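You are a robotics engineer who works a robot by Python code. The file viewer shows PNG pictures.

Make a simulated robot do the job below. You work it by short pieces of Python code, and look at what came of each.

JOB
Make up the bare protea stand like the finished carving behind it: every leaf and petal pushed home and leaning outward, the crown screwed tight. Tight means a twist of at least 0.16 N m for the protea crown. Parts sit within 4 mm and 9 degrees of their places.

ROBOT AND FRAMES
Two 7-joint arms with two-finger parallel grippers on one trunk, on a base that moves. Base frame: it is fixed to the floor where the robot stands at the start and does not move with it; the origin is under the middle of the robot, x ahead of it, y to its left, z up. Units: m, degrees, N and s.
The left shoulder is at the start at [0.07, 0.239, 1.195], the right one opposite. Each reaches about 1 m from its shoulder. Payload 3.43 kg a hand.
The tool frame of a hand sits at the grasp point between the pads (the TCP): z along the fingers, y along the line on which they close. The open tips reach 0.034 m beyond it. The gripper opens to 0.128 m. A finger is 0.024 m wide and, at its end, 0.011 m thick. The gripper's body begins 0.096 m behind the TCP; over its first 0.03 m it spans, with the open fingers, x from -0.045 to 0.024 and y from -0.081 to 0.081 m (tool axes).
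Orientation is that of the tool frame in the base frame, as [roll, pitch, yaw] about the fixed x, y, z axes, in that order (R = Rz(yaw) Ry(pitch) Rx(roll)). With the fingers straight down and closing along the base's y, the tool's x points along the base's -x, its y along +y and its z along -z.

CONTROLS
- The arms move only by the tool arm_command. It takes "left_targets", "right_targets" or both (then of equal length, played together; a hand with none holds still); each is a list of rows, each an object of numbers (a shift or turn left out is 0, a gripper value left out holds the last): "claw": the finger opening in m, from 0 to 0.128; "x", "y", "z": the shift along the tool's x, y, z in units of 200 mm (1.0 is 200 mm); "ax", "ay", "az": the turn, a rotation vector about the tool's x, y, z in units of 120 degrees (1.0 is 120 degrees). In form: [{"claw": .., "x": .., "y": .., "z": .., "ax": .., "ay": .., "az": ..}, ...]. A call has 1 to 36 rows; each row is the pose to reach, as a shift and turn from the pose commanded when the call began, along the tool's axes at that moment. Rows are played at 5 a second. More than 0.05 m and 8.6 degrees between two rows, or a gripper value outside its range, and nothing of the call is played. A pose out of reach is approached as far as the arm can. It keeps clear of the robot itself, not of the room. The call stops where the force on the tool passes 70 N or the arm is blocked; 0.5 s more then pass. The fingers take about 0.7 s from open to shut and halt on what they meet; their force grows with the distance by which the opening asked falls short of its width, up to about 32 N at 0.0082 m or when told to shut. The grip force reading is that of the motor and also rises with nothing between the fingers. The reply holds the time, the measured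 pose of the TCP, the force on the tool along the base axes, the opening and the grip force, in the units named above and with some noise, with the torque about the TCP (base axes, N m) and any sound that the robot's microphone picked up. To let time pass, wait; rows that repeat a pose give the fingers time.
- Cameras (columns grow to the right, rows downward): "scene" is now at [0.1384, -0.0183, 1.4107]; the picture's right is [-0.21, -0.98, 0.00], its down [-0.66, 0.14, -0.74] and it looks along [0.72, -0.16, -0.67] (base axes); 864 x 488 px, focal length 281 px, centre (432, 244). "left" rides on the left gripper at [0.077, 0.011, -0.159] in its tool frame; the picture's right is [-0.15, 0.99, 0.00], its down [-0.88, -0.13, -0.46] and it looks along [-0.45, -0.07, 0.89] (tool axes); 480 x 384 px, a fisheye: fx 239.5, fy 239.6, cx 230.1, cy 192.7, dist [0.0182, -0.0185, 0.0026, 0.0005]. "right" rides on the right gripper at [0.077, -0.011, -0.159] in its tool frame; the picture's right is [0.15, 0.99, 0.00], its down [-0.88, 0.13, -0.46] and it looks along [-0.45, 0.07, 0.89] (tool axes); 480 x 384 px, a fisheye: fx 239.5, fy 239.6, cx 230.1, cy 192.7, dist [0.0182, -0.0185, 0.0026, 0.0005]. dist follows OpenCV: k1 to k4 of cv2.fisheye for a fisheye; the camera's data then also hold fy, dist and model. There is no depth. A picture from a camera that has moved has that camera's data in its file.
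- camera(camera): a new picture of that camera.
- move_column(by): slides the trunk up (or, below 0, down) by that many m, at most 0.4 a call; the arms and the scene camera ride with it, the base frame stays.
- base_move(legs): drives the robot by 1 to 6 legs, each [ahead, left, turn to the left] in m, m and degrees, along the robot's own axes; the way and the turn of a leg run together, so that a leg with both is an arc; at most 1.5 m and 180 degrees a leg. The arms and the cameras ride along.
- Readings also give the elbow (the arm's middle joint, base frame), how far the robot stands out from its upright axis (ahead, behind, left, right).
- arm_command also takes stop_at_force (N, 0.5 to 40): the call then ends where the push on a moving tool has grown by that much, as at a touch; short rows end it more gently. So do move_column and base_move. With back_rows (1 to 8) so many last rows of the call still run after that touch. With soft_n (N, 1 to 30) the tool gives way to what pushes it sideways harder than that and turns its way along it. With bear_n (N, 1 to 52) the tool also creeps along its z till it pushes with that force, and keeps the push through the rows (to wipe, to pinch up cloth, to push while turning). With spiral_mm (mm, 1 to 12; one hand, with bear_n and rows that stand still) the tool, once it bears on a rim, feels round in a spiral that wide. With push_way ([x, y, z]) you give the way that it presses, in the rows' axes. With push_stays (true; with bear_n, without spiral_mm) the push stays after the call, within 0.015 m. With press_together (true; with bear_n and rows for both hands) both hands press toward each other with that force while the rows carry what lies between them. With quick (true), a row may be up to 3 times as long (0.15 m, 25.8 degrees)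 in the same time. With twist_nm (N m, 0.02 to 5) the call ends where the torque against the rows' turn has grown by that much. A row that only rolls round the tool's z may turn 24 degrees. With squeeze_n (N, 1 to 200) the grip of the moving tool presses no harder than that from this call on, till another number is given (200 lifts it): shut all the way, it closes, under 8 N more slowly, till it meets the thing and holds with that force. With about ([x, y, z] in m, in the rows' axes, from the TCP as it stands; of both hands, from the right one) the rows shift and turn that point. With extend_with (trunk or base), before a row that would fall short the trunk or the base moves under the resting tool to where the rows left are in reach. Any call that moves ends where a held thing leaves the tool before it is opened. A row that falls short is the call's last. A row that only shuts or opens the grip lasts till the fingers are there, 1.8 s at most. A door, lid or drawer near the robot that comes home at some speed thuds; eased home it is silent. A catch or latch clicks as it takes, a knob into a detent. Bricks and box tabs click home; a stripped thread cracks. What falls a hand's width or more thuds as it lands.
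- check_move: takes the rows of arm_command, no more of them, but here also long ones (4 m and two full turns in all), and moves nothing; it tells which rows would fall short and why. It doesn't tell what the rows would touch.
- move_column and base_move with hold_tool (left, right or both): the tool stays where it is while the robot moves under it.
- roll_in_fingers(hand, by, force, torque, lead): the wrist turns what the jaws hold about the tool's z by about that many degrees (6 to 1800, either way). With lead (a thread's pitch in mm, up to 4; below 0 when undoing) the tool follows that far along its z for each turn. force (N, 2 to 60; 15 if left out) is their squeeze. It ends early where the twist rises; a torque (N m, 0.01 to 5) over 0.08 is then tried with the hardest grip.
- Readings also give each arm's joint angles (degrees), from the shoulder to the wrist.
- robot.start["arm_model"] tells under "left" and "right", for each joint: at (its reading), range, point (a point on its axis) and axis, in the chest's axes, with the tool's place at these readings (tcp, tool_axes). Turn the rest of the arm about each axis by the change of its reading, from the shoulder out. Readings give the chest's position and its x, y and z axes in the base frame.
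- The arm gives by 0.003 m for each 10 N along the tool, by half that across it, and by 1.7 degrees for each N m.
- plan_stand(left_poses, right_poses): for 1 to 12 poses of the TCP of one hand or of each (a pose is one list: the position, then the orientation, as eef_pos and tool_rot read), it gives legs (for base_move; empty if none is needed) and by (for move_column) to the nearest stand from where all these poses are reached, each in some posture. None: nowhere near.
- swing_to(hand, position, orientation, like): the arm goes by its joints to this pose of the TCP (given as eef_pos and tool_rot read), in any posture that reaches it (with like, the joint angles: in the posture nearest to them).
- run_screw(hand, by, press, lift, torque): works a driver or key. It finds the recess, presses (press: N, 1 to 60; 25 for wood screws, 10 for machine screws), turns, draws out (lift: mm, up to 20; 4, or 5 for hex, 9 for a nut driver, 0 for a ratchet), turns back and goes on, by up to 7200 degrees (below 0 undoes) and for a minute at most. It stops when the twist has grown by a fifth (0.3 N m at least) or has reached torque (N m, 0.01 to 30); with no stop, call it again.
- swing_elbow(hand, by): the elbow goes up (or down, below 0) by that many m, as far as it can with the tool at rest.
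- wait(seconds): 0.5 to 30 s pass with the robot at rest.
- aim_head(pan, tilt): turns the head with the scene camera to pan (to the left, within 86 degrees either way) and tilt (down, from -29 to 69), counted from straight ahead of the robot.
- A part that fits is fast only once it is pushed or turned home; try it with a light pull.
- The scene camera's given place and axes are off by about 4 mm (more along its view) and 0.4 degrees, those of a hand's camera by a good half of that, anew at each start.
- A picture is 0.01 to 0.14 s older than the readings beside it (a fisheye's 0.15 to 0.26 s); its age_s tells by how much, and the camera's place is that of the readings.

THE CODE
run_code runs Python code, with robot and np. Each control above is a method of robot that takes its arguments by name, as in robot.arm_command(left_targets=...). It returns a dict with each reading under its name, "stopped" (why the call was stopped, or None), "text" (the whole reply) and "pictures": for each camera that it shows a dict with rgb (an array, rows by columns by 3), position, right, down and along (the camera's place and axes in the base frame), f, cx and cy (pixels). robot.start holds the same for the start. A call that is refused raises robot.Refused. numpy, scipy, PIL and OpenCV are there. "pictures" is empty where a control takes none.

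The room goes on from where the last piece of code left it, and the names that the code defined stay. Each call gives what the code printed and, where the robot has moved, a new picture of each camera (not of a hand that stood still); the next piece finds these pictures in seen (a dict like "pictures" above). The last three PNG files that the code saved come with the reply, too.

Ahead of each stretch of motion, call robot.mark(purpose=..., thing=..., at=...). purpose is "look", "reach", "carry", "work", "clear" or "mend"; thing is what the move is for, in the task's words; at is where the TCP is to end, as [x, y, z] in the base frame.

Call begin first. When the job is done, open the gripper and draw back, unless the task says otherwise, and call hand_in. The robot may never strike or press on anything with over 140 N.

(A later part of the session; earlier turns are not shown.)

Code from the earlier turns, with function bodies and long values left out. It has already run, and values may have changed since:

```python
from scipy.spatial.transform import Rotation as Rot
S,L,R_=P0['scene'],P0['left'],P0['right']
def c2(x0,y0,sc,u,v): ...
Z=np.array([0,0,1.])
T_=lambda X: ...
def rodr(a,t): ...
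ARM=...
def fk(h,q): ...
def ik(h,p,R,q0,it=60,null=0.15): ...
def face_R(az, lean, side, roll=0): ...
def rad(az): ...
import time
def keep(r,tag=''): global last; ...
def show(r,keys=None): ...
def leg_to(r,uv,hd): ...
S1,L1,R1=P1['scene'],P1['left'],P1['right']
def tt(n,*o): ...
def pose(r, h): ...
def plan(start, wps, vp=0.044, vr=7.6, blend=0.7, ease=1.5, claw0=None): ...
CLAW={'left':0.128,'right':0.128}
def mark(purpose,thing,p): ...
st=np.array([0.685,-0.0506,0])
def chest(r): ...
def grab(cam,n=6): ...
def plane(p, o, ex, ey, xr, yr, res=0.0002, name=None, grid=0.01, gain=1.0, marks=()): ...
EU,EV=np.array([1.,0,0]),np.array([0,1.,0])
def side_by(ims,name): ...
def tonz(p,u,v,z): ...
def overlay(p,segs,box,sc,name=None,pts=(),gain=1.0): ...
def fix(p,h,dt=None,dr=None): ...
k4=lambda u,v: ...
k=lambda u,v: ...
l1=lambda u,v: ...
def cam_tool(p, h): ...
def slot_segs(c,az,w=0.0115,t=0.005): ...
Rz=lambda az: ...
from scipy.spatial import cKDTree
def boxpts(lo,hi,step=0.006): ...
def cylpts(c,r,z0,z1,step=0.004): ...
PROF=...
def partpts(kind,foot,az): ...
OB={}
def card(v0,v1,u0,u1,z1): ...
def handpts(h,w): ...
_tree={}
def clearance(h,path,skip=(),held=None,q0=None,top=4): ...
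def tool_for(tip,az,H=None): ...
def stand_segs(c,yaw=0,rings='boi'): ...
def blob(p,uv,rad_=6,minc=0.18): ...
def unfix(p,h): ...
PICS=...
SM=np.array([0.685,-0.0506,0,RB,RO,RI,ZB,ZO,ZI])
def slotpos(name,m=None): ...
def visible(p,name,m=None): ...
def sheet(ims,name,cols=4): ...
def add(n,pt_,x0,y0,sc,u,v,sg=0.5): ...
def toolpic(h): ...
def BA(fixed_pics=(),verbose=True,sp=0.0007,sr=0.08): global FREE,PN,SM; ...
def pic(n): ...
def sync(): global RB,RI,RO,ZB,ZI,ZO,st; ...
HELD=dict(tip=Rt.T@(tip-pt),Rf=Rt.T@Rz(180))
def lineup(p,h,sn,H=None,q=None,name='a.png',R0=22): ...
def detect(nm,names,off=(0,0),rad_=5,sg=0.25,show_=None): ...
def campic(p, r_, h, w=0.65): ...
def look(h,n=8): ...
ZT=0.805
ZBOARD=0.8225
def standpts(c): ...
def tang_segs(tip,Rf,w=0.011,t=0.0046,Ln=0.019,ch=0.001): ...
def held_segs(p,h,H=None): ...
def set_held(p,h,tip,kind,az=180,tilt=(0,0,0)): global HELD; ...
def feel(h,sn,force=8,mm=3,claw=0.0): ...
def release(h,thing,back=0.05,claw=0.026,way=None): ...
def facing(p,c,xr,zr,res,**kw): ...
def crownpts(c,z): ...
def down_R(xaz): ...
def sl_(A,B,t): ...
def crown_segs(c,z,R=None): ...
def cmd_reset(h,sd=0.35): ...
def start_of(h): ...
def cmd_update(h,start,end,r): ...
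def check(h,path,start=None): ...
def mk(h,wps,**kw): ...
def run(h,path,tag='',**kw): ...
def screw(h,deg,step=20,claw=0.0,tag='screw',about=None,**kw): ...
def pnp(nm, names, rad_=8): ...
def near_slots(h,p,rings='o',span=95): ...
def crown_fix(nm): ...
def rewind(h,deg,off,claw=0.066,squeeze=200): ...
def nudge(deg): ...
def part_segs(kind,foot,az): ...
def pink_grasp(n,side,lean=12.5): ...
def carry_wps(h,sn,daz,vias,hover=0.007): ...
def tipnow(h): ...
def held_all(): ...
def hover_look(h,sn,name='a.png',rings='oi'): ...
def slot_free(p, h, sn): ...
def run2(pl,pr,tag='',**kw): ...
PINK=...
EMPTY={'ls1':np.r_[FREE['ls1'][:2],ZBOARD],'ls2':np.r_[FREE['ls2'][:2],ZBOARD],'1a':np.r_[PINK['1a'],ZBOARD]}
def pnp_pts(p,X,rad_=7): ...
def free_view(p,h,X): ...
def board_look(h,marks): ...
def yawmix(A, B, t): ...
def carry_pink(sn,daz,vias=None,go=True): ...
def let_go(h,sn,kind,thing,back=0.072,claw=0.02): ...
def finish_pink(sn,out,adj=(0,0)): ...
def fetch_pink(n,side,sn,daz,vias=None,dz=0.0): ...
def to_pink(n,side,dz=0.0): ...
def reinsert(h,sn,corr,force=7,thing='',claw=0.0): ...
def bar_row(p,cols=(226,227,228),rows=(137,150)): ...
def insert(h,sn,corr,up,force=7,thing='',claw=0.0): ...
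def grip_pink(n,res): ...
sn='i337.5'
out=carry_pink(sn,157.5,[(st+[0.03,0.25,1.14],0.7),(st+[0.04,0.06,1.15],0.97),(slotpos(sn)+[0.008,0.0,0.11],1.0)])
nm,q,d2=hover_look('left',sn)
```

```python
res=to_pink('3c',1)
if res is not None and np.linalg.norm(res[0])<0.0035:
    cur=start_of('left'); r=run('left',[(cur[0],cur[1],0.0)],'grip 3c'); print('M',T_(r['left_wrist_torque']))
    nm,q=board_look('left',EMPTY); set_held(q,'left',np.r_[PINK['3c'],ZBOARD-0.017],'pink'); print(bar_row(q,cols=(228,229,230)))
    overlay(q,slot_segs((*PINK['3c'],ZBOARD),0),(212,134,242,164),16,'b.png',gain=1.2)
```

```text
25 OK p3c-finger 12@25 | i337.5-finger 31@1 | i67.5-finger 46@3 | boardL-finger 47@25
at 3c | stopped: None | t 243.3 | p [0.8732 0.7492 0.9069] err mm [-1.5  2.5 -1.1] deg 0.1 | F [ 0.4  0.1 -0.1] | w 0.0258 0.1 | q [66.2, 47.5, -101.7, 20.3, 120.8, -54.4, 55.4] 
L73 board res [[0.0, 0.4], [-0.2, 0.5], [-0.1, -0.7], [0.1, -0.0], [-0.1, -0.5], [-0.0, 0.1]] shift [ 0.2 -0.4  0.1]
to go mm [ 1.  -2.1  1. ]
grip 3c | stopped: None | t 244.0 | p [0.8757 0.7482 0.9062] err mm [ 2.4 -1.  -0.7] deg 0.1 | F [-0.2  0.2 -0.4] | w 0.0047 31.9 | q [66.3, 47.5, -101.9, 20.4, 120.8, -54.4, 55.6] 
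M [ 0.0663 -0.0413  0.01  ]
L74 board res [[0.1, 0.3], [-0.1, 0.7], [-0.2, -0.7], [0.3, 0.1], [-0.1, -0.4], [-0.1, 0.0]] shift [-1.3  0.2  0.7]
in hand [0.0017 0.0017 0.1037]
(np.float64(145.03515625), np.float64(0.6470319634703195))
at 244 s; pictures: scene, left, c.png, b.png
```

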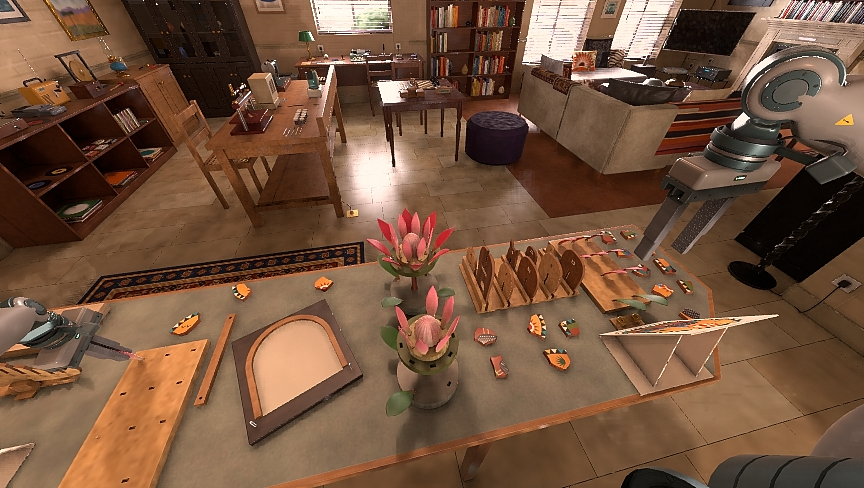

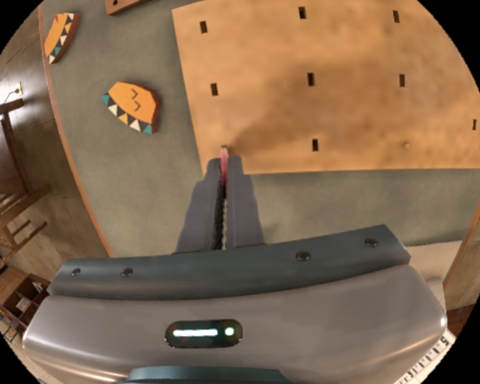

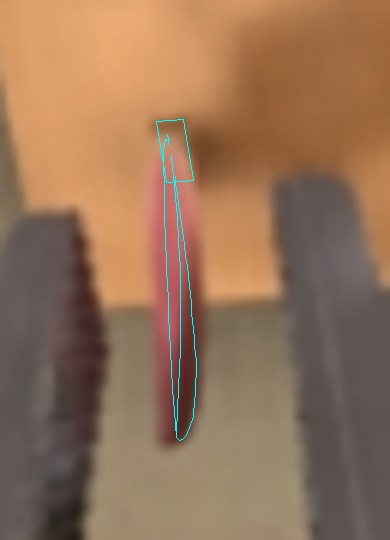

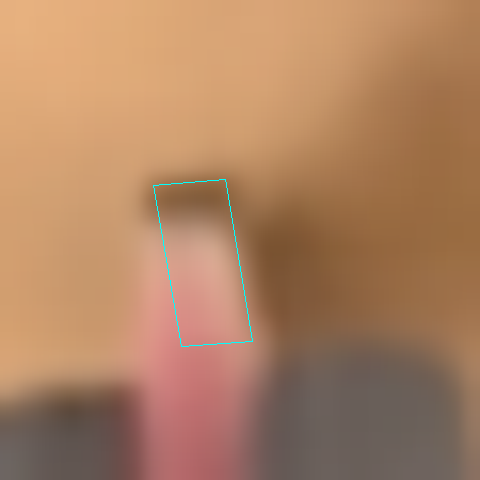

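```python
HELD['tip'][0]=0.0015; del OB['p3c']; sn='i22.5'
out=carry_pink(sn,-157.5,[(st+[0.09,0.25,1.12],0.8),(slotpos(sn)+[0.03,0.04,0.11],1.0),(slotpos(sn)+[0.008,0.004,0.07],1.0)])
```

```text
29 OK lat 0.2 stand-held 8@26 | crown-held 12@26 | i337.5-held 18@26 | i67.5-held 18@26 | i337.5-finger 21@26
carry | stopped: None | t 250.3 | p [ 0.7414 -0.0319  1.128 ] err mm [-1.2 -2.1  2.6] deg 0.2 | F [0.1 0.6 0.3] | w 0.0043 32.0 | q [92.8, 10.5, -99.6, 93.8, 104.2, -77.4, 12.3] 
L75 {'o0': [-0.07, 0.04], 'o45': [-0.16, 0.11], 'o90': [0.16, -0.13]}
pnp shift mm [-0.6 -0.4  0.2] | tip-slot (out,tan,up) [-3.2 -1.5  9.7] | tilt [-0.2  0.1 -0.1]
at 250 s; pictures: scene, left, a.png
```

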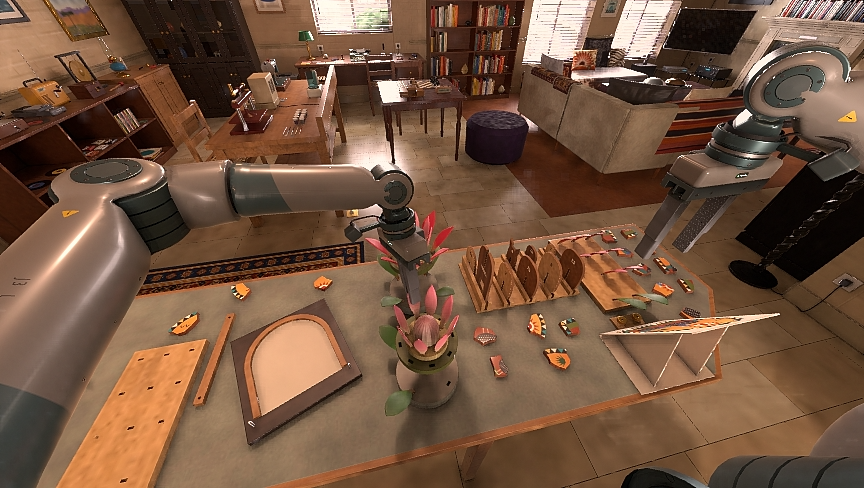

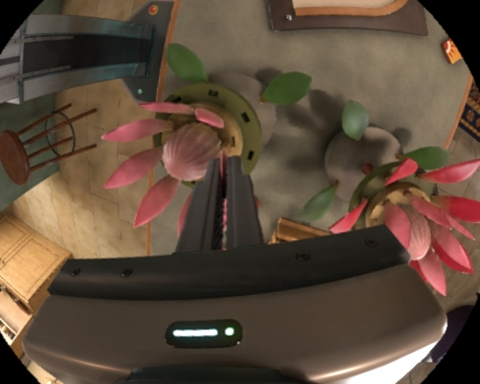

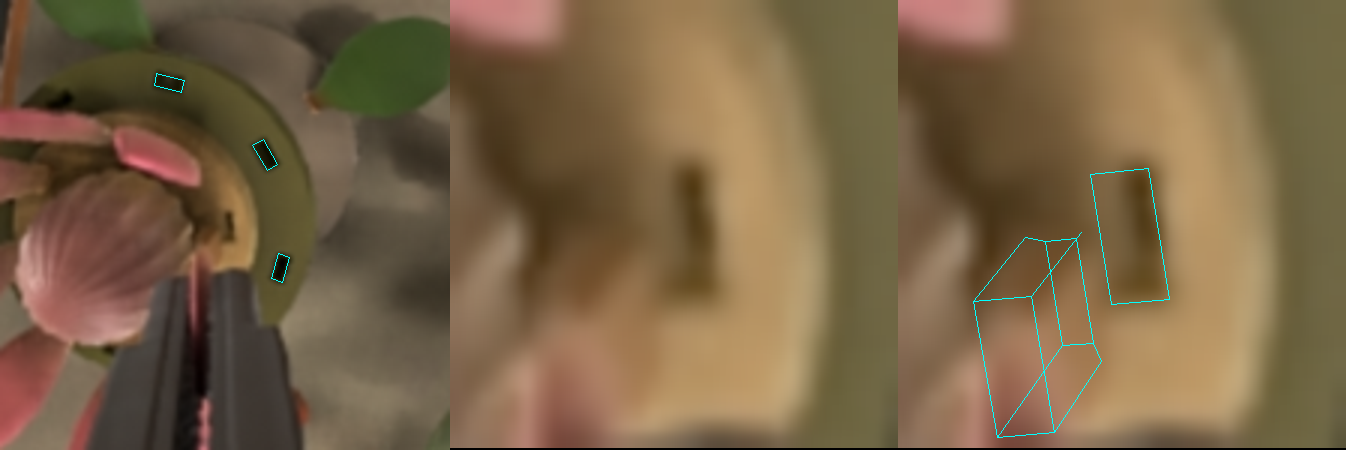

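```python
def approach(h,sn,d_,up=2.5,**kw):
    az=float(sn[1:])+SM[2]; cur=start_of(h); mv=Rz(az)@np.array([-d_[0],-d_[1],min(0,up-d_[2])])*1e-3
    r=run(h,[(cur[0]+mv*[0.8,0.8,0.5],cur[1],0.0),(cur[0]+mv,cur[1],0.0)],'approach'); return hover_look(h,sn,**kw)
out=approach('left',sn,out[2]); 
if np.hypot(*out[2][:2])<2.5: ok=finish_pink(sn,out)
```

```text
approach | stopped: None | t 251.1 | p [ 0.7442 -0.0288  1.1202] err mm [ 0.3  0.5 -0.6] deg 0.1 | F [ 0.4  0.1 -0.9] | w 0.0043 32.0 | q [92.1, 10.7, -99.9, 93.5, 103.7, -77.1, 11.8] 
L76 {'o45': [-0.17, 0.09], 'o90': [0.02, -0.06]}
pnp shift mm [-1.4 -0.5  0.4] | tip-slot (out,tan,up) [-0.2  0.3  2.2] | tilt [-0.2  0.1 -0.1]
insert i22.5 stopped in row 10 (left hand): | t 253.6 | tip-slot (out,tan,up) [  0.5   0.2 -17.7] | went down 19.6 of 19.2 | F [-1.6  0.5 -0.1] | w 0.0047
L77 {'o45': [-0.08, 0.03], 'o90': [0.05, 0.02]}
pnp shift mm [-0.2 -0.6  0.1] | tip-slot (out,tan,up) [ -0.3  -0.1 -17.5] | tilt [-0.1  0.3 -0. ]
release i22.5 | stopped: None | t 255.5 | p [ 0.758  -0.0221  1.1688] err mm [ 0.1  1.1 -2.1] deg 0.3 | F [-0.2 -0.4  0. ] | w 0.0196 0.1 | q [94.9, 11.5, -96.9, 91.7, 106.7, -81.2, 9.9]
at 256 s; pictures: scene, left, a.png, c.png
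```

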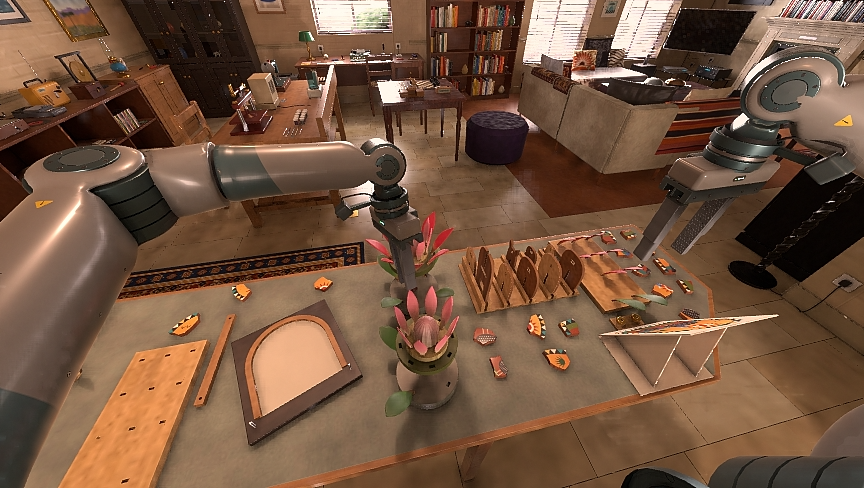

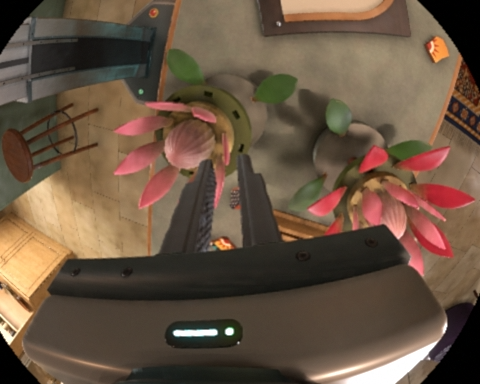

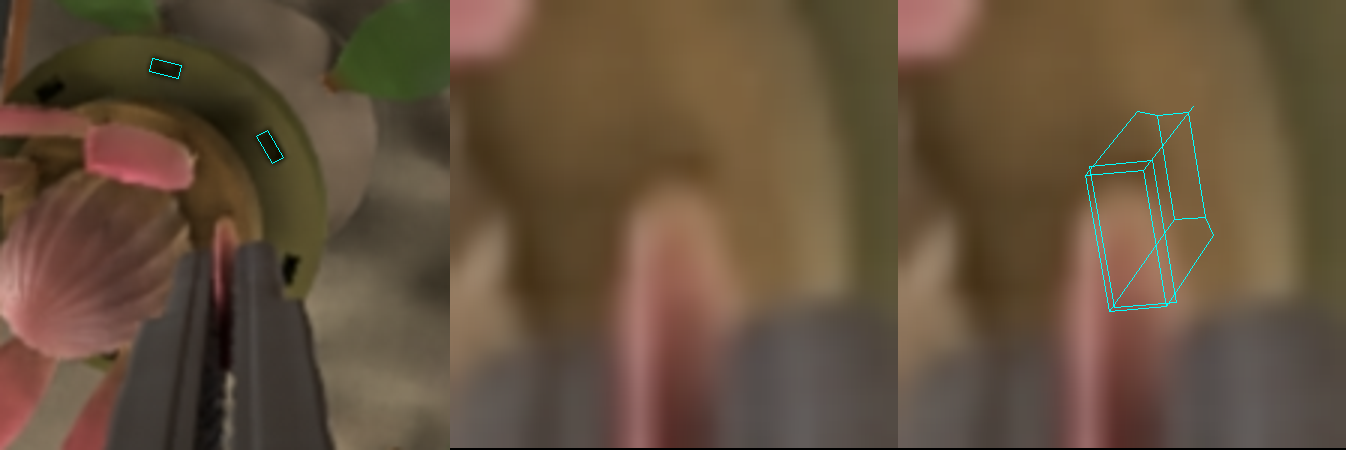

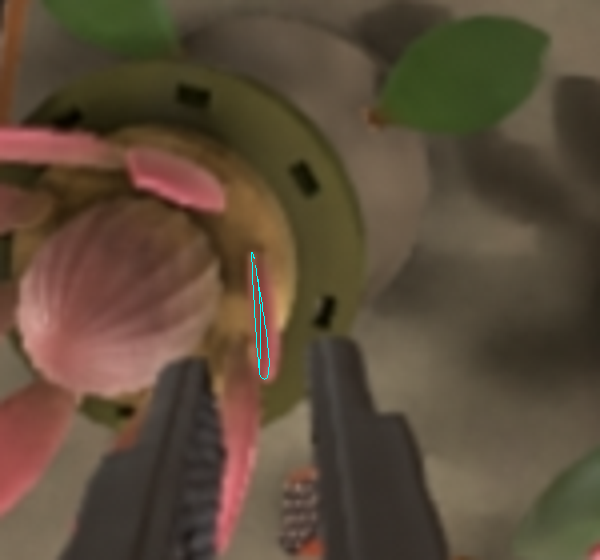

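```python
PICS['R78']=(campic(fix(grab('right',12),'right'),last,'right'),'right',1); PICS['S78']=(grab('scene',8),'scene',1)
RR=fix(PICS['R78'][0],'right'); SS=fix(PICS['S78'][0],'scene'); print(T_(RR['position']),T_(SS['position']))
overlay(RR,[],(30,45,210,235),6,'a.png',gain=1.2); overlay(SS,[],(520,215,790,400),5,'b.png',gain=1.2)
```

```text
[ 0.5435 -0.4818  1.4602] [0.3503 0.0089 1.6195]
at 256 s; pictures: a.png, b.png
```

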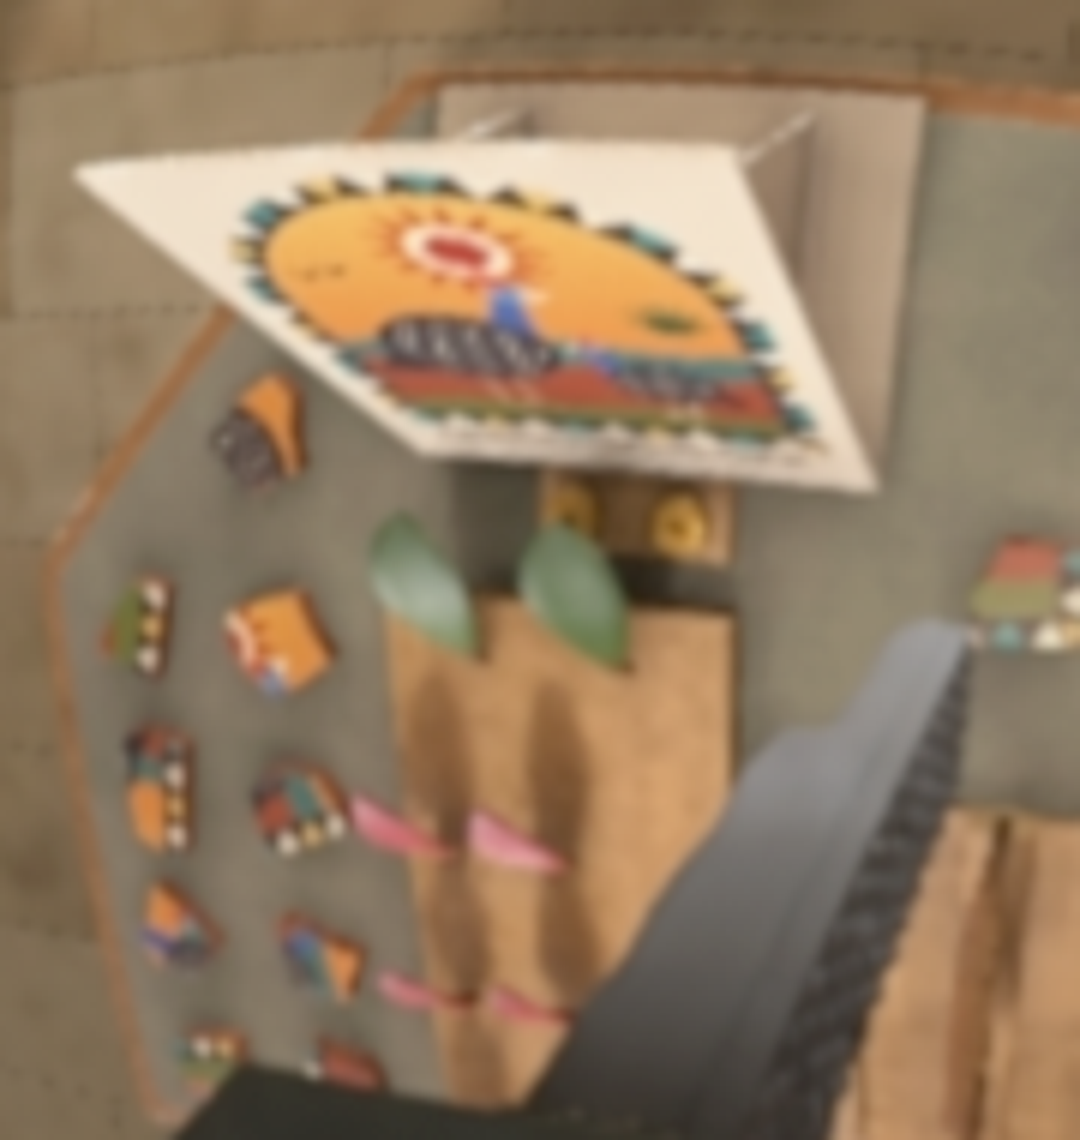

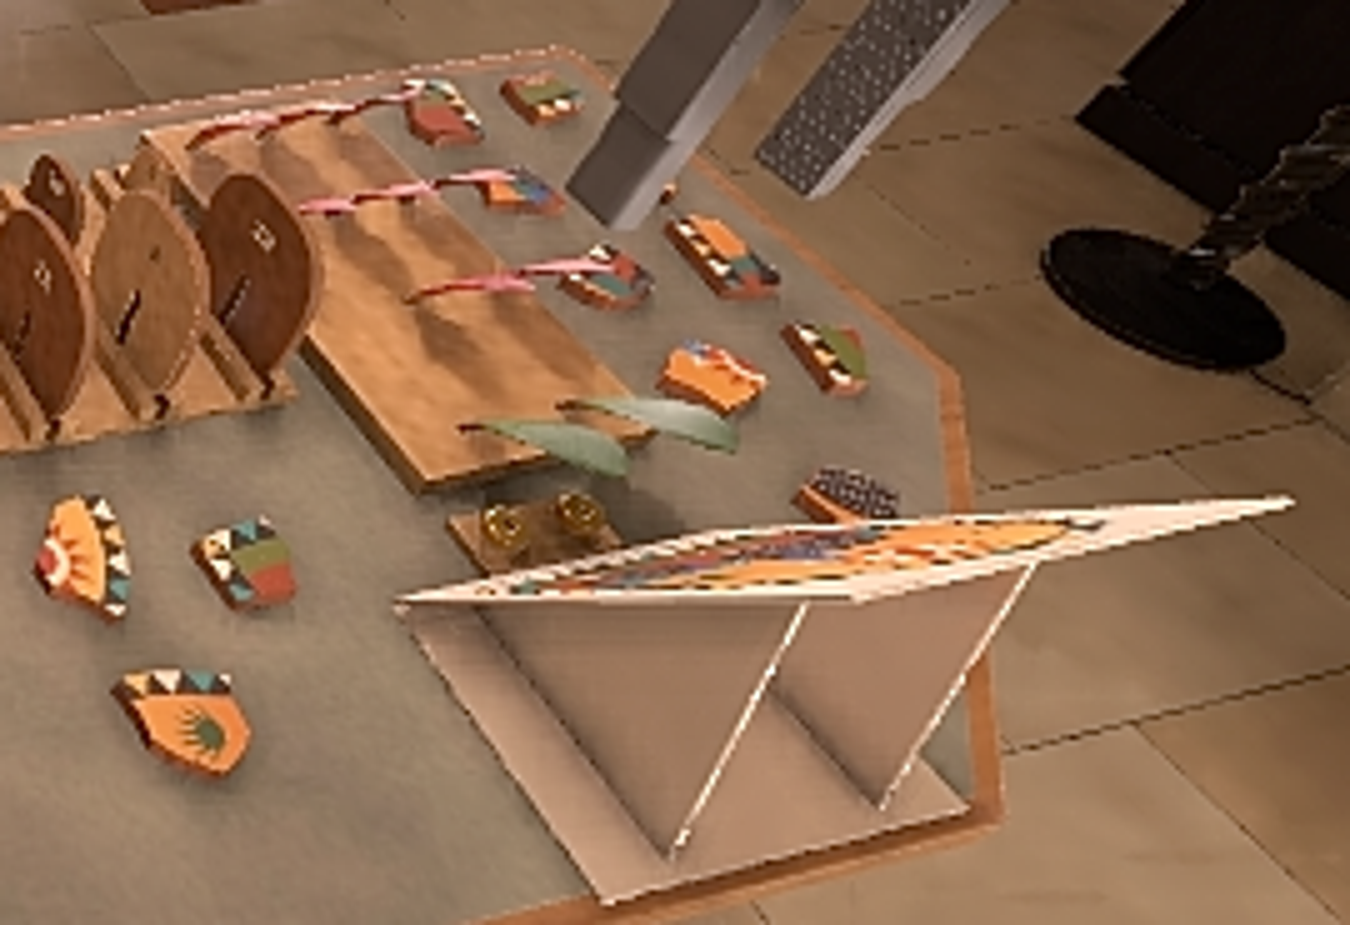

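```python
ra=lambda u,v:(RR,*c2(30,45,6,u,v)); sb=lambda u,v:(SS,*c2(520,215,5,u,v)); s0=lambda u,v:(fix(S,'scene'),*c2(620,170,5,u,v))
cTL=tt('card TL',ra(733,147),sb(855,600)); cTR=tt('card TR',ra(75,172),sb(1292,500)); cBL=tt('card BL',ra(878,490),sb(397,600)); print('card BR',tonz(*ra(420,455),0.809))
tt('board corner',ra(730,617),sb(420,482)); tt('knob',ra(678,527),sb(505,522)); tt('knob2',ra(566,513),sb(578,512))
tt('leafA foot',ra(626,668),sb(466,428)); tt('leafA tip',ra(553,522),sb(627,477)); tt('leafB foot',ra(480,660),sb(565,407)); tt('leafB tip',ra(402,512),sb(737,452))
tt('r1a foot',ra(570,866),sb(413,298)); tt('r1a tip',ra(473,812),sb(535,285)); tt('r1b tip',ra(353,797),sb(622,265))
for n,uv in dict(A=(466,428),B=(565,407),r1=(413,298),r3=(193,144)).items(): print(n,tonz(*sb(*uv),ZBOARD+0.001))
for uv in [(412,342),(520,348),(325,250),(428,257),(347,177),(455,462)]: print(tonz(*s0(*uv),ZBOARD+0.001))
print('disc foot',tonz(*sb(268,385),0.815),tonz(*sb(295,400),0.81)); tt('disc top',sb(245,175),(fix(S1,'scene'),*c2(590,175,6,45,155)),s0(255,128))
```

```text
card TL [ 0.5399 -0.6097  1.0631] [array([0.1, 0.1]), array([0.1, 0.1])]
card TR [ 0.5399 -0.8518  1.0623] [array([-0.3, -0.3]), array([-0.7, -0.1])]
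card BL [ 0.6901 -0.6089  0.8078] [array([-0.1, -0.3]), array([-0.2, -0.2])]
card BR [ 0.6921 -0.8481  0.809 ]
board corner [ 0.7598 -0.6758  0.814 ] [array([0. , 0.2]), array([0.1, 0.2])]
knob [ 0.7147 -0.6996  0.8261] [array([0.1, 0.3]), array([0.2, 0.2])]
knob2 [ 0.7159 -0.7621  0.8151] [array([0.1, 0.4]), array([0.3, 0.3])]
leafA foot [ 0.7868 -0.7258  0.8252] [array([-0. , -0.1]), array([-0.1, -0.1])]
leafA tip [ 0.6978 -0.7354  0.892 ] [array([-0.1, -0.4]), array([-0.3, -0.3])]
leafB foot [ 0.7909 -0.8089  0.8219] [array([-0.1, -0.5]), array([-0.4, -0.4])]
leafB tip [ 0.6957 -0.8072  0.8998] [array([-0.2, -0.6]), array([-0.5, -0.4])]
r1a foot [ 0.891  -0.7541  0.8392] [array([-0. , -0.5]), array([-0.3, -0.4])]
r1a tip [ 0.8311 -0.7703  0.9125] [array([0., 0.]), array([0., 0.])]
r1b tip [ 0.827  -0.8294  0.9226] [array([0. , 0.2]), array([0.1, 0.1])]
A [ 0.7874 -0.7274  0.8235]
B [ 0.7882 -0.8073  0.8235]
r1 [ 0.9    -0.7691  0.8235]
r3 [ 1.0912 -0.6998  0.8235]
[ 0.898  -0.7651  0.8235]
[ 0.8993 -0.8303  0.8235]
[ 0.9946 -0.7633  0.8235]
[ 0.9939 -0.8295  0.8235]
[ 1.0902 -0.8286  0.8235]
[ 0.787  -0.726   0.8235]
disc foot [ 0.8551 -0.6218  0.815 ] [ 0.8421 -0.6369  0.81  ]
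disc top [ 0.9317 -0.612   0.9503] [array([2.6, 0.7]), array([-1.5, -1.1]), array([-2. ,  0.2])]
at 256 s; pictures: none, as the robot has not moved
```

```python
def card(v0,v1,u0,u1,z1): return np.array([[u0+(u1-u0)*t,v,0.808+(z1-0.808)*t] for v in np.arange(v0,v1+1e-3,0.004) for t in np.linspace(0,1,70)])
OB['cardR']=card(-0.853,-0.608,0.692,0.540,1.064)
OB['knobs']=boxpts((0.695,-0.785,ZT),(0.737,-0.675,0.835),0.004); OB['boardR']=boxpts((0.757,-0.862,ZT),(1.12,-0.670,ZBOARD),0.004)
OB['rack']=np.vstack([boxpts((0.79,-0.625,ZT),(1.04,-0.26,0.96),0.006),boxpts((0.83,-0.645,ZT),(1.04,-0.26,0.83),0.006)])
LEAF={'A':np.array([0.7877,-0.7272,ZBOARD]),'B':np.array([0.7882,-0.8072,ZBOARD])}
RED={r_+c_:(u,v) for r_,u in zip('123',(0.899,0.9945,1.090)) for c_,v in zip('abc',(-0.699,-0.765,-0.831))}; del RED['1a']
for n,X in LEAF.items(): OB['leaf'+n]=partpts('leaf',X+[0,0,0.002],180)
for n,(u,v) in RED.items(): OB['r'+n]=partpts('red',(u,v,0.825),180)
def mind(h,p,R,w,skip):
    hp=handpts(h,w); W=np.vstack(list(hp.values()))@R.T+p; best=(W[:,2].min()-ZT,'table')
    for n,X in OB.items():
        if n in skip: continue
        if n not in _tree or _tree[n][0] is not X: _tree[n]=(X,cKDTree(X))
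        d_=_tree[n][1].query(W,distance_upper_bound=0.05)[0].min()
        if d_<best[0]: best=(d_,n)
    return best
pr=PROF['leaf'][0]
for n in 'AB':
    o=[]
    for (dr,dz,lean) in [(0.018,0.0255,39),(0.028,0.037,44),(0.0402,0.0473,51)]:
        for side in (1,-1):
            for roll in range(-90,91,15):
                R=face_R(180,lean,side,roll*side); G=LEAF[n]+[-dr,0,dz]; d_,who=mind('right',G-R[:,2]*0.018,R,0.02,['leaf'+n]+(['leafA'] if n=='B' else []))
                o.append((round(d_*1000),dr,side,roll,who))
    print(n,sorted(o,reverse=True)[:6])
def edge_R(az,tilt,cam):
    r_=rad(az); l=np.radians(tilt); z=-(r_*np.sin(l)+Z*np.cos(l)); x=cam*(r_*np.cos(l)-Z*np.sin(l)); return np.stack([x,np.cross(z,x),z],1)
for tilt in (0,10,20,30):
    for cam in (1,-1):
        o=[]
        for f,az,sk in [(LEAF['A'],180,'leafA'),(LEAF['B'],180,'leafB'),(slotpos('b225'),225,''),(slotpos('b315'),315,'')]:
            R=edge_R(az,tilt,cam); G=f+rad(az)*0.045+[0,0,0.051]; d_,who=mind('right',G-R[:,2]*0.014,R,0.05,[sk]); o.append((round(d_*1000),who))
        print('edge',tilt,cam,o)
```

```text
A [(1, 0.0402, 1, 60, 'cardR'), (1, 0.0402, 1, 30, 'cardR'), (1, 0.0402, 1, 15, 'cardR'), (1, 0.0402, 1, 0, 'cardR'), (1, 0.0402, 1, -15, 'cardR'), (1, 0.0402, 1, -60, 'leafB')]
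B [(16, 0.0402, 1, -60, 'knobs'), (13, 0.0402, -1, -60, 'table'), (9, 0.028, 1, -60, 'boardR'), (9, 0.028, -1, -60, 'boardR'), (6, 0.0402, 1, -75, 'table'), (5, 0.028, 1, -45, 'cardR')]
edge 0 1 [(19, 'knobs'), (19, 'knobs'), (1, 'stand'), (2, 'stand')]
edge 0 -1 [(19, 'knobs'), (19, 'knobs'), (1, 'crown'), (0, 'crown')]
edge 10 1 [(17, 'knobs'), (17, 'knobs'), (17, 'stand'), (17, 'stand')]
edge 10 -1 [(17, 'knobs'), (17, 'knobs'), (1, 'i247.5'), (1, 'i337.5')]
edge 20 1 [(0, 'cardR'), (0, 'cardR'), (37, 'stand'), (17, 'model')]
edge 20 -1 [(16, 'knobs'), (16, 'knobs'), (4, 'i247.5'), (4, 'i337.5')]
edge 30 1 [(1, 'cardR'), (1, 'cardR'), (41, 'stand'), (15, 'rack')]
edge 30 -1 [(16, 'knobs'), (16, 'knobs'), (36, 'i247.5'), (15, 'rack')]
at 256 s; pictures: none, as the robot has not moved
```

```python
ims=[warp_ for warp_ in [plane(p,(0,0,z),-EV,EU,(-0.35,0.5),(0.2,0.75),0.0013,None,grid=0.05,gain=1.6) for p,z in [(fix(S,'scene'),0.0),(SS,0.0)]]]
side_by(ims,'a.png')
Lq=fix(*PICS['L25'][:2]); Lr=fix(*PICS['L75'][:2])
side_by([plane(p,(0,0,z),-EV,EU,(-0.4,0.35),(-0.1,0.65),0.0017,None,grid=0.05,gain=1.8) for p,z in [(RR,0.2),(Lq,0.2),(Lr,0.2)]],'b.png')
print(T_(last['robot x, y, heading'][:2]+[0]),last['stands out'],last['chest position'])
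```

```text
[0.2096 0.032  0.    ] [0.645, 0.299, 0.356, 0.741] [0.2152, -0.0423, 1.4031]
at 256 s; pictures: a.png, b.png
```

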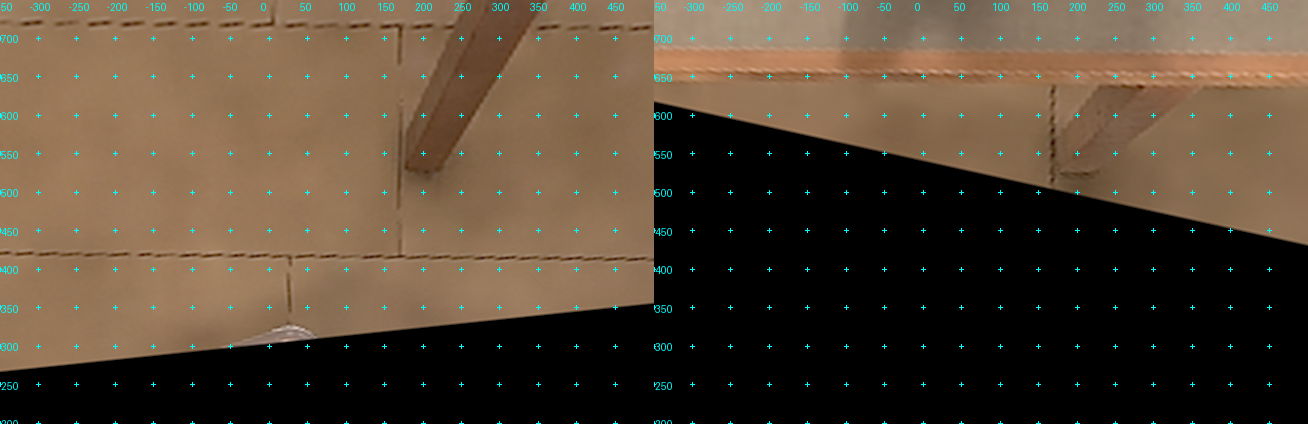

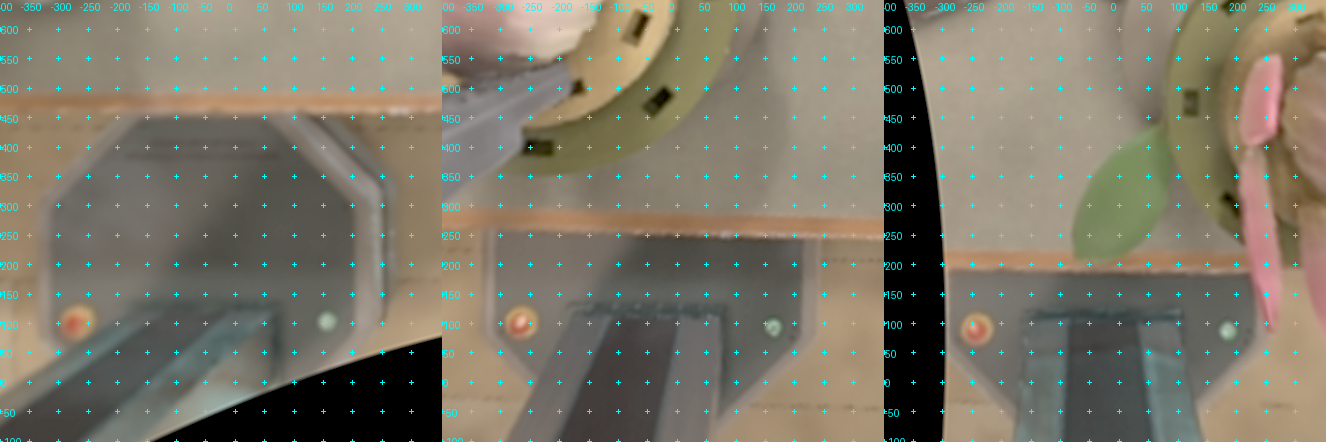

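```python
def red_pose(f,az,side,roll,lean=39,up=0.0):
    R=face_R(az,lean,side,roll*side); G=np.array(f)+rad(az)*0.033+[0,0,0.060+up]; return G-R[:,2]*0.016,R
def ikm(h,p,R,C):
    best=-1e9
    for q0 in ([85,40,-85,100,-80,80,0],[40,40,-60,100,-20,40,0]):
        q,e,mg=ik(h,C[1].T@(p-C[0]),C[1].T@R,np.array(q0,float),it=32)
        half=(ARM[h]['rng'][:,1]-ARM[h]['rng'][:,0])/2; mg=(half-np.abs(q-ARM[h]['rng'].mean(1)))[:6].min()
        best=max(best,mg if e<0.003 else -e*1000)
        if best>12: break
    return int(best)
t0=time.time()
for (bu,bv,hd,zc) in [(0.205,-0.15,0,1.4),(0.19,-0.2,20,1.4),(0.19,-0.27,20,1.4),(0.19,-0.2,20,1.32),(0.19,-0.27,32,1.4)]:
    C=(np.array([bu,bv,zc])+rad(hd)*0.008,Rz(hd)); print((bu,bv,hd,zc))
    for roll in (-30,0,30):
        bo=[ikm('right',*red_pose((*RED[n],ZBOARD),180,-1,roll),C) for n in ('1b','2c','3a','3c')]
        so=[ikm('right',*red_pose(slotpos('o%d'%a),a,-1,roll,up=0.03),C) for a in range(0,360,45)]
        print('  roll',roll,bo,so)
    lo=[]
    for f,az in [(LEAF['A'],180),(LEAF['B'],180),(slotpos('b225'),225),(slotpos('b315'),315)]:
        R=edge_R(az,30,-1); lo.append(ikm('right',f+rad(az)*0.045+[0,0,0.051]-R[:,2]*0.014,R,C))
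    print('  leaves',lo)
print(time.time()-t0)
```

```text
(0.205, -0.15, 0, 1.4)
  roll -30 [25, -90, -92, -167] [-132, -179, -99, -18, -6, 9, 36, 14]
  roll 0 [50, 26, 18, -83] [10, -225, -119, -53, 4, -19, 20, 28]
  roll 30 [-5, 13, 25, -38] [32, -31, -182, -115, -42, 3, 3, 36]
  leaves [31, 59, 0, 38]
(0.19, -0.2, 20, 1.4)
  roll -30 [50, -43, -34, -108] [-15, 0, 2, 6, -37, 0, 34, 8]
  roll 0 [-12, 53, 52, -13] [22, 5, 5, 6, 11, -78, 10, 36]
  roll 30 [-30, 5, 14, 24] [20, 12, -24, 2, 4, 1, -42, 25]
  leaves [-34, 52, -37, 51]
(0.19, -0.27, 20, 1.4)
  roll -30 [53, 7, 19, -69] [-57, -96, -50, 2, 5, 5, 39, 10]
  roll 0 [-46, 45, 37, 39] [17, -64, -93, -3, 8, 0, 14, 37]
  roll 30 [-21, 4, 14, 16] [20, -20, -88, -81, -6, 10, 1, 28]
  leaves [-81, -32, 12, 51]
(0.19, -0.2, 20, 1.32)
  roll -30 [-23, -17, 12, -79] [-22, -5, 3, 7, -83, -35, 31, 7]
  roll 0 [17, 55, 57, 35] [20, 2, 5, 6, 8, -115, 7, 32]
  roll 30 [0, 10, 16, 23] [19, 11, -28, 3, 5, -23, -83, 21]
  leaves [19, 31, 3, 47]
(0.19, -0.27, 32, 1.4)
  roll -30 [41, -5, 30, -69] [0, -5, 8, 11, -13, -22, 29, 12]
  roll 0 [-57, 48, 24, 15] [19, 6, 9, 11, 16, -71, 6, 42]
  roll 30 [-41, 1, 12, 14] [17, 14, -33, 4, 9, 5, -58, 20]
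  leaves [32, 42, 13, 55]
14.388198852539062
at 256 s; pictures: none, as the robot has not moved
```

```python
from scipy.optimize import brentq
def orth(a,b): a=a-b*(a@b); return a/np.linalg.norm(a)
def dav(Rs,a1,a2,a3):
    a1=orth(a1,a2); a3=orth(a3,a2); b=np.cross(a1,a2); lam=np.arctan2(a3@b,a3@a1)   # a3 = rot(a2,lam) a1 up to sign
    lam=np.arctan2(np.cross(a1,a3)@a2,a1@a3)
    Bm=np.stack([np.cross(a2,a1),a2,a1],1)      # z=a1, y=a2
    M=Bm.T@Rs@rodr(a2,lam)@Bm
    e=Rot.from_matrix(M).as_euler('ZYZ')
    s1=e-[0,lam,0]; s2=np.c_[e[:,0]+np.pi,-e[:,1]-lam,e[:,2]+np.pi]
    return [np.degrees(s1),np.degrees(s2)]
def aik(h,p,R,C,n=72):
    m=ARM[h]; p=C[1].T@(p-C[0]); R=C[1].T@R; Sh=m['P'][1]; W0=m['P'][5]; Rt=R@m['R'].T
    W=p-Rt@(m['tcp']-W0); D=np.linalg.norm(W-Sh)
    w4=lambda q:rodr(m['A'][3],np.radians(q-m['at'][3]))@(W0-m['P'][3])+m['P'][3]-Sh
    f=lambda q:np.linalg.norm(w4(q))-D
    if f(12)<0: return f(12)*1000,None
    if f(144)>0: return -f(144)*1000,None
    q4=brentq(f,12,144); u=(W-Sh)/D; R0=Rot.align_vectors([u],[w4(q4)/D])[0].as_matrix()
    Rs=Rot.from_rotvec(np.linspace(0,2*np.pi,n,endpoint=False)[:,None]*u).as_matrix()@R0
    R4=rodr(m['A'][3],np.radians(q4-m['at'][3])); Rw=np.transpose(Rs@R4,(0,2,1))@Rt
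    el=(Rs@(m['P'][3]-Sh))+Sh; Q=[];E=[]
    for a_ in dav(Rs,*m['A'][:3]):
        for b_ in dav(Rw,*m['A'][4:]):
            Q.append(np.c_[a_+m['at'][:3],np.full(n,q4),b_+m['at'][4:]]); E.append(el)
    Q=(np.vstack(Q)+180)%360-180; E=np.vstack(E); mg=np.minimum(Q-m['rng'][:,0],m['rng'][:,1]-Q)
    return mg,(Q,E)
def margin(h,p,R,C,q7=True):
    mg,x=aik(h,p,R,C)
    if x is None: return int(mg),None
    Q,E=x; mm=mg[:,:7 if q7 else 6].min(1); i=np.argmax(mm); return int(mm[i]),Q[i]
Cn=chest(last); mg,q=margin('right',*pose(last,'right'),Cn); print(mg,q,fk('right',q)[0],Cn[1].T@(pose(last,'right')[0]-Cn[0]))
for (bu,bv,hd,zc) in [(0.205,-0.15,0,1.4),(0.195,-0.17,10,1.4),(0.19,-0.2,20,1.4),(0.19,-0.24,20,1.4),(0.19,-0.2,20,1.32),(0.19,-0.27,32,1.4),(0.19,-0.27,32,1.45),(0.19,-0.24,26,1.36)]:
    C=(np.array([bu,bv,zc])+rad(hd)*0.008,Rz(hd)); print((bu,bv,hd,zc))
    for roll in (-30,0,30):
        bo=[margin('right',*red_pose((*RED[n],ZBOARD),180,-1,roll),C,0)[0] for n in ('1b','2c','3a','3b','3c')]
        so=[margin('right',*red_pose(slotpos('o%d'%a),a,-1,roll,up=0.02),C,0)[0] for a in range(0,360,45)]
        print('  roll',roll,bo,so)
    lo=[]
    for f,az in [(LEAF['A'],180),(LEAF['B'],180),(slotpos('b225'),225),(slotpos('b315'),315)]:
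        R=edge_R(az,30,-1); lo.append(margin('right',f+rad(az)*0.045+[0,0,0.051]-R[:,2]*0.014,R,C)[0])
    print('  leaves',lo)
```

```text
23 [  0.7856 119.8327  -2.6606 120.4726 115.6924 -74.2392  25.6205] [ 0.4016 -0.4951 -0.1007] [ 0.4016 -0.4951 -0.1007]
(0.205, -0.15, 0, 1.4)
  roll -30 [25, -93, -82, -118, -157] [-35, -9, -7, 2, 0, 10, 47, 17]
  roll 0 [70, 26, 18, -25, -59] [10, -23, -10, -3, 7, -8, 21, 43]
  roll 30 [59, 48, 30, -3, -27] [32, -25, -26, -10, -3, 4, 3, 36]
  leaves [43, 59, 17, 38]
(0.195, -0.17, 10, 1.4)
  roll -30 [39, -72, -57, -94, -134] [-13, -8, -1, 4, -11, 6, 41, 21]
  roll 0 [64, 41, 39, 0, -34] [22, -3, -1, 2, 11, -28, 16, 47]
  roll 30 [55, 58, 46, 35, -1] [44, -1, -9, -3, 1, 3, 0, 31]
  leaves [45, 46, 15, 49]
(0.19, -0.2, 20, 1.4)
  roll -30 [50, -48, -30, -67, -108] [0, 0, 4, 7, -20, 1, 35, 26]
  roll 0 [58, 53, 52, 38, -7] [26, 7, 5, 8, 12, -45, 11, 47]
  roll 30 [50, 66, 57, 50, 38] [47, 15, 0, 2, 6, 2, -23, 25]
  leaves [40, 52, 13, 53]
(0.19, -0.24, 20, 1.4)
  roll -30 [60, -21, -10, -45, -83] [-18, -13, 0, 6, 1, 4, 37, 25]
  roll 0 [53, 61, 58, 48, 29] [24, -14, 0, 4, 11, -18, 13, 50]
  roll 30 [46, 66, 59, 55, 46] [48, -3, -25, -2, 3, 8, -4, 27]
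  leaves [35, 46, 16, 53]
(0.19, -0.2, 20, 1.32)
  roll -30 [46, -17, 12, -37, -79] [0, 0, 4, 9, -52, -18, 31, 24]
  roll 0 [49, 63, 64, 53, 35] [23, 6, 5, 8, 8, -72, 8, 44]
  roll 30 [40, 64, 57, 63, 53] [45, 14, 0, 3, 7, -15, -55, 21]
  leaves [31, 42, 3, 50]
(0.19, -0.27, 32, 1.4)
  roll -30 [59, -2, 30, -21, -61] [3, 2, 7, 11, -4, -8, 30, 30]
  roll 0 [48, 55, 67, 58, 44] [29, 9, 9, 12, 16, -42, 7, 42]
  roll 30 [41, 63, 58, 65, 57] [52, 20, -2, 6, 9, 5, -33, 20]
  leaves [32, 42, 13, 55]
(0.19, -0.27, 32, 1.45)
  roll -30 [56, -26, -9, -44, -83] [0, 0, 8, 11, 3, 3, 33, 30]
  roll 0 [48, 60, 59, 48, 31] [30, 9, 8, 12, 15, -15, 10, 45]
  roll 30 [48, 70, 61, 55, 46] [53, 19, -10, 6, 9, 10, -3, 24]
  leaves [27, 45, 20, 59]
(0.19, -0.24, 26, 1.36)
  roll -30 [44, -3, 29, -24, -64] [0, 1, 5, 10, -26, -15, 30, 26]
  roll 0 [47, 58, 67, 57, 43] [26, 7, 7, 9, 13, -57, 7, 43]
  roll 30 [39, 62, 57, 63, 57] [49, 16, -1, 4, 7, 2, -46, 20]
  leaves [30, 41, 8, 53]
at 256 s; pictures: none, as the robot has not moved
```

```python
cl=start_of('left'); cr=start_of('right')
pl=plan(cl,[(cl[0]+[0,0.02,0.04],cl[1],0.024),(np.array([0.59,0.45,1.22]),down_R(150),0.06)],claw0=CLAW['left'],blend=0.5)
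pr=plan(cr,[(np.array([0.59,-0.59,1.24]),down_R(85),0.055)],claw0=CLAW['right'],vr=7.2)
print(len(pl),len(pr),clearance('left',pl,top=2),clearance('right',pr,top=2))
mark('clear','pink petal',pl[-1][0]); r=run2(pl,pr,'park')
if r is not None: print(T_(r['left_elbow']),T_(r['right_elbow']),r['stands out'],leg_to(r,(0.18,-0.26),30))
```

```text
14 15 i22.5-finger 28@1 | i67.5-finger 43@1 table-finger 395@15 | table-body 525@15
park left None 260.2 [0.5887 0.4502 1.222 ] err [-1.3  0.2  2. ] [108.9, 84.5, -98.3, 135.8, 98.7, -95.8, 21.5]
park right None 260.2 [ 0.591  -0.5914  1.2417] err [ 1.  -1.4  1.7] [92.6, 97.0, -79.7, 110.6, -85.9, 102.2, -71.6]
[0.3534 0.6931 1.4193] [ 0.2609 -0.6358  1.4077] [0.445, 0.299, 0.736, 0.733] [-0.10518320558657963, -0.2776966792958048, 30.099999999999998]
at 260 s; pictures: scene, right, left
```

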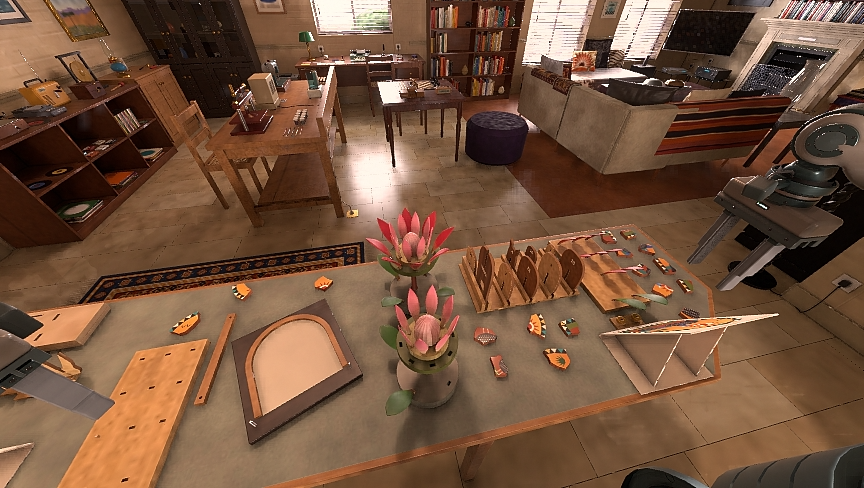

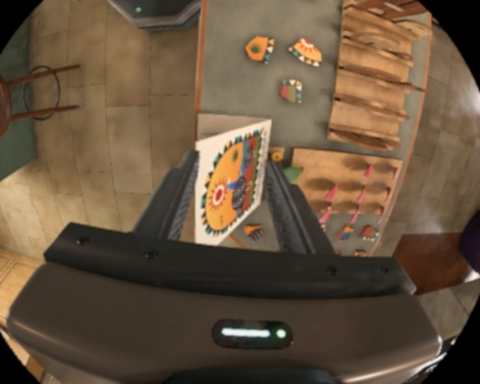

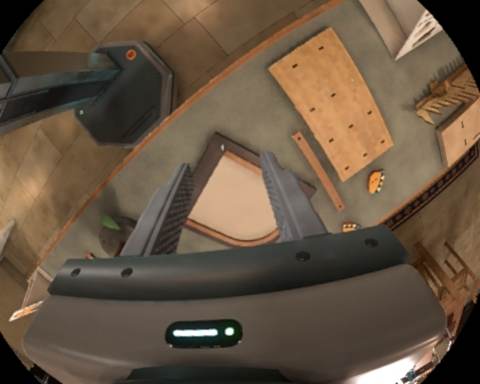

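```python
nm,p=look('right'); RPRE=nm; feet=[tonz(p,*uv,0) for uv in [(79,66),(78,108)]]; print(feet)
PICS['S79']=(grab('scene',8),'scene',1)
if min(np.hypot(*(f_[:2]-[0.18,-0.26])) for f_ in feet)>0.45:
    mark('reach','right board with the leaves and red petals',[0.82,-0.61,1.24])
    r=keep(robot.base_move(legs=[leg_to(last,(0.18,-0.26),30)]),'base2'); show(r); print(T_(r['robot x, y, heading'][:2]+[0]),pose(r,'right')[0],pose(r,'left')[0]); cmd_reset('left'); cmd_reset('right')
```

```text
[array([-0.378, -0.405,  0.   ]), array([-0.4004, -0.6836, -0.    ])]
stopped: None
  time 263.1
  left_eef_pos [0.3771, 0.181, 1.2219]
  left_tool_rot [-179.9, 0.0, 161.7]
  left_force [-0.2, -0.1, 0.8]
  left_grip_width 0.0602
  left_joint angles [108.8, 84.4, -98.3, 135.8, 98.7, -95.8, 21.6]
  right_eef_pos [0.5888, -0.8386, 1.2409]
  right_tool_rot [-179.9, 0.2, 97.3]
  right_force [0.6, 0.2, -0.4]
  right_grip_width 0.0562
  right_joint angles [92.6, 97.0, -79.7, 110.6, -85.9, 102.2, -71.6]
  robot x, y, heading [0.0885, -0.3098, 11.5]
  chest position [0.0948, -0.3056, 1.3998]
  head pan, tilt [-12.3, 42.1]
[ 0.1813 -0.2663  0.    ] [ 0.8223 -0.6113  1.2409] [0.3012 0.2903 1.2219]
at 263 s; pictures: scene, right, left
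```

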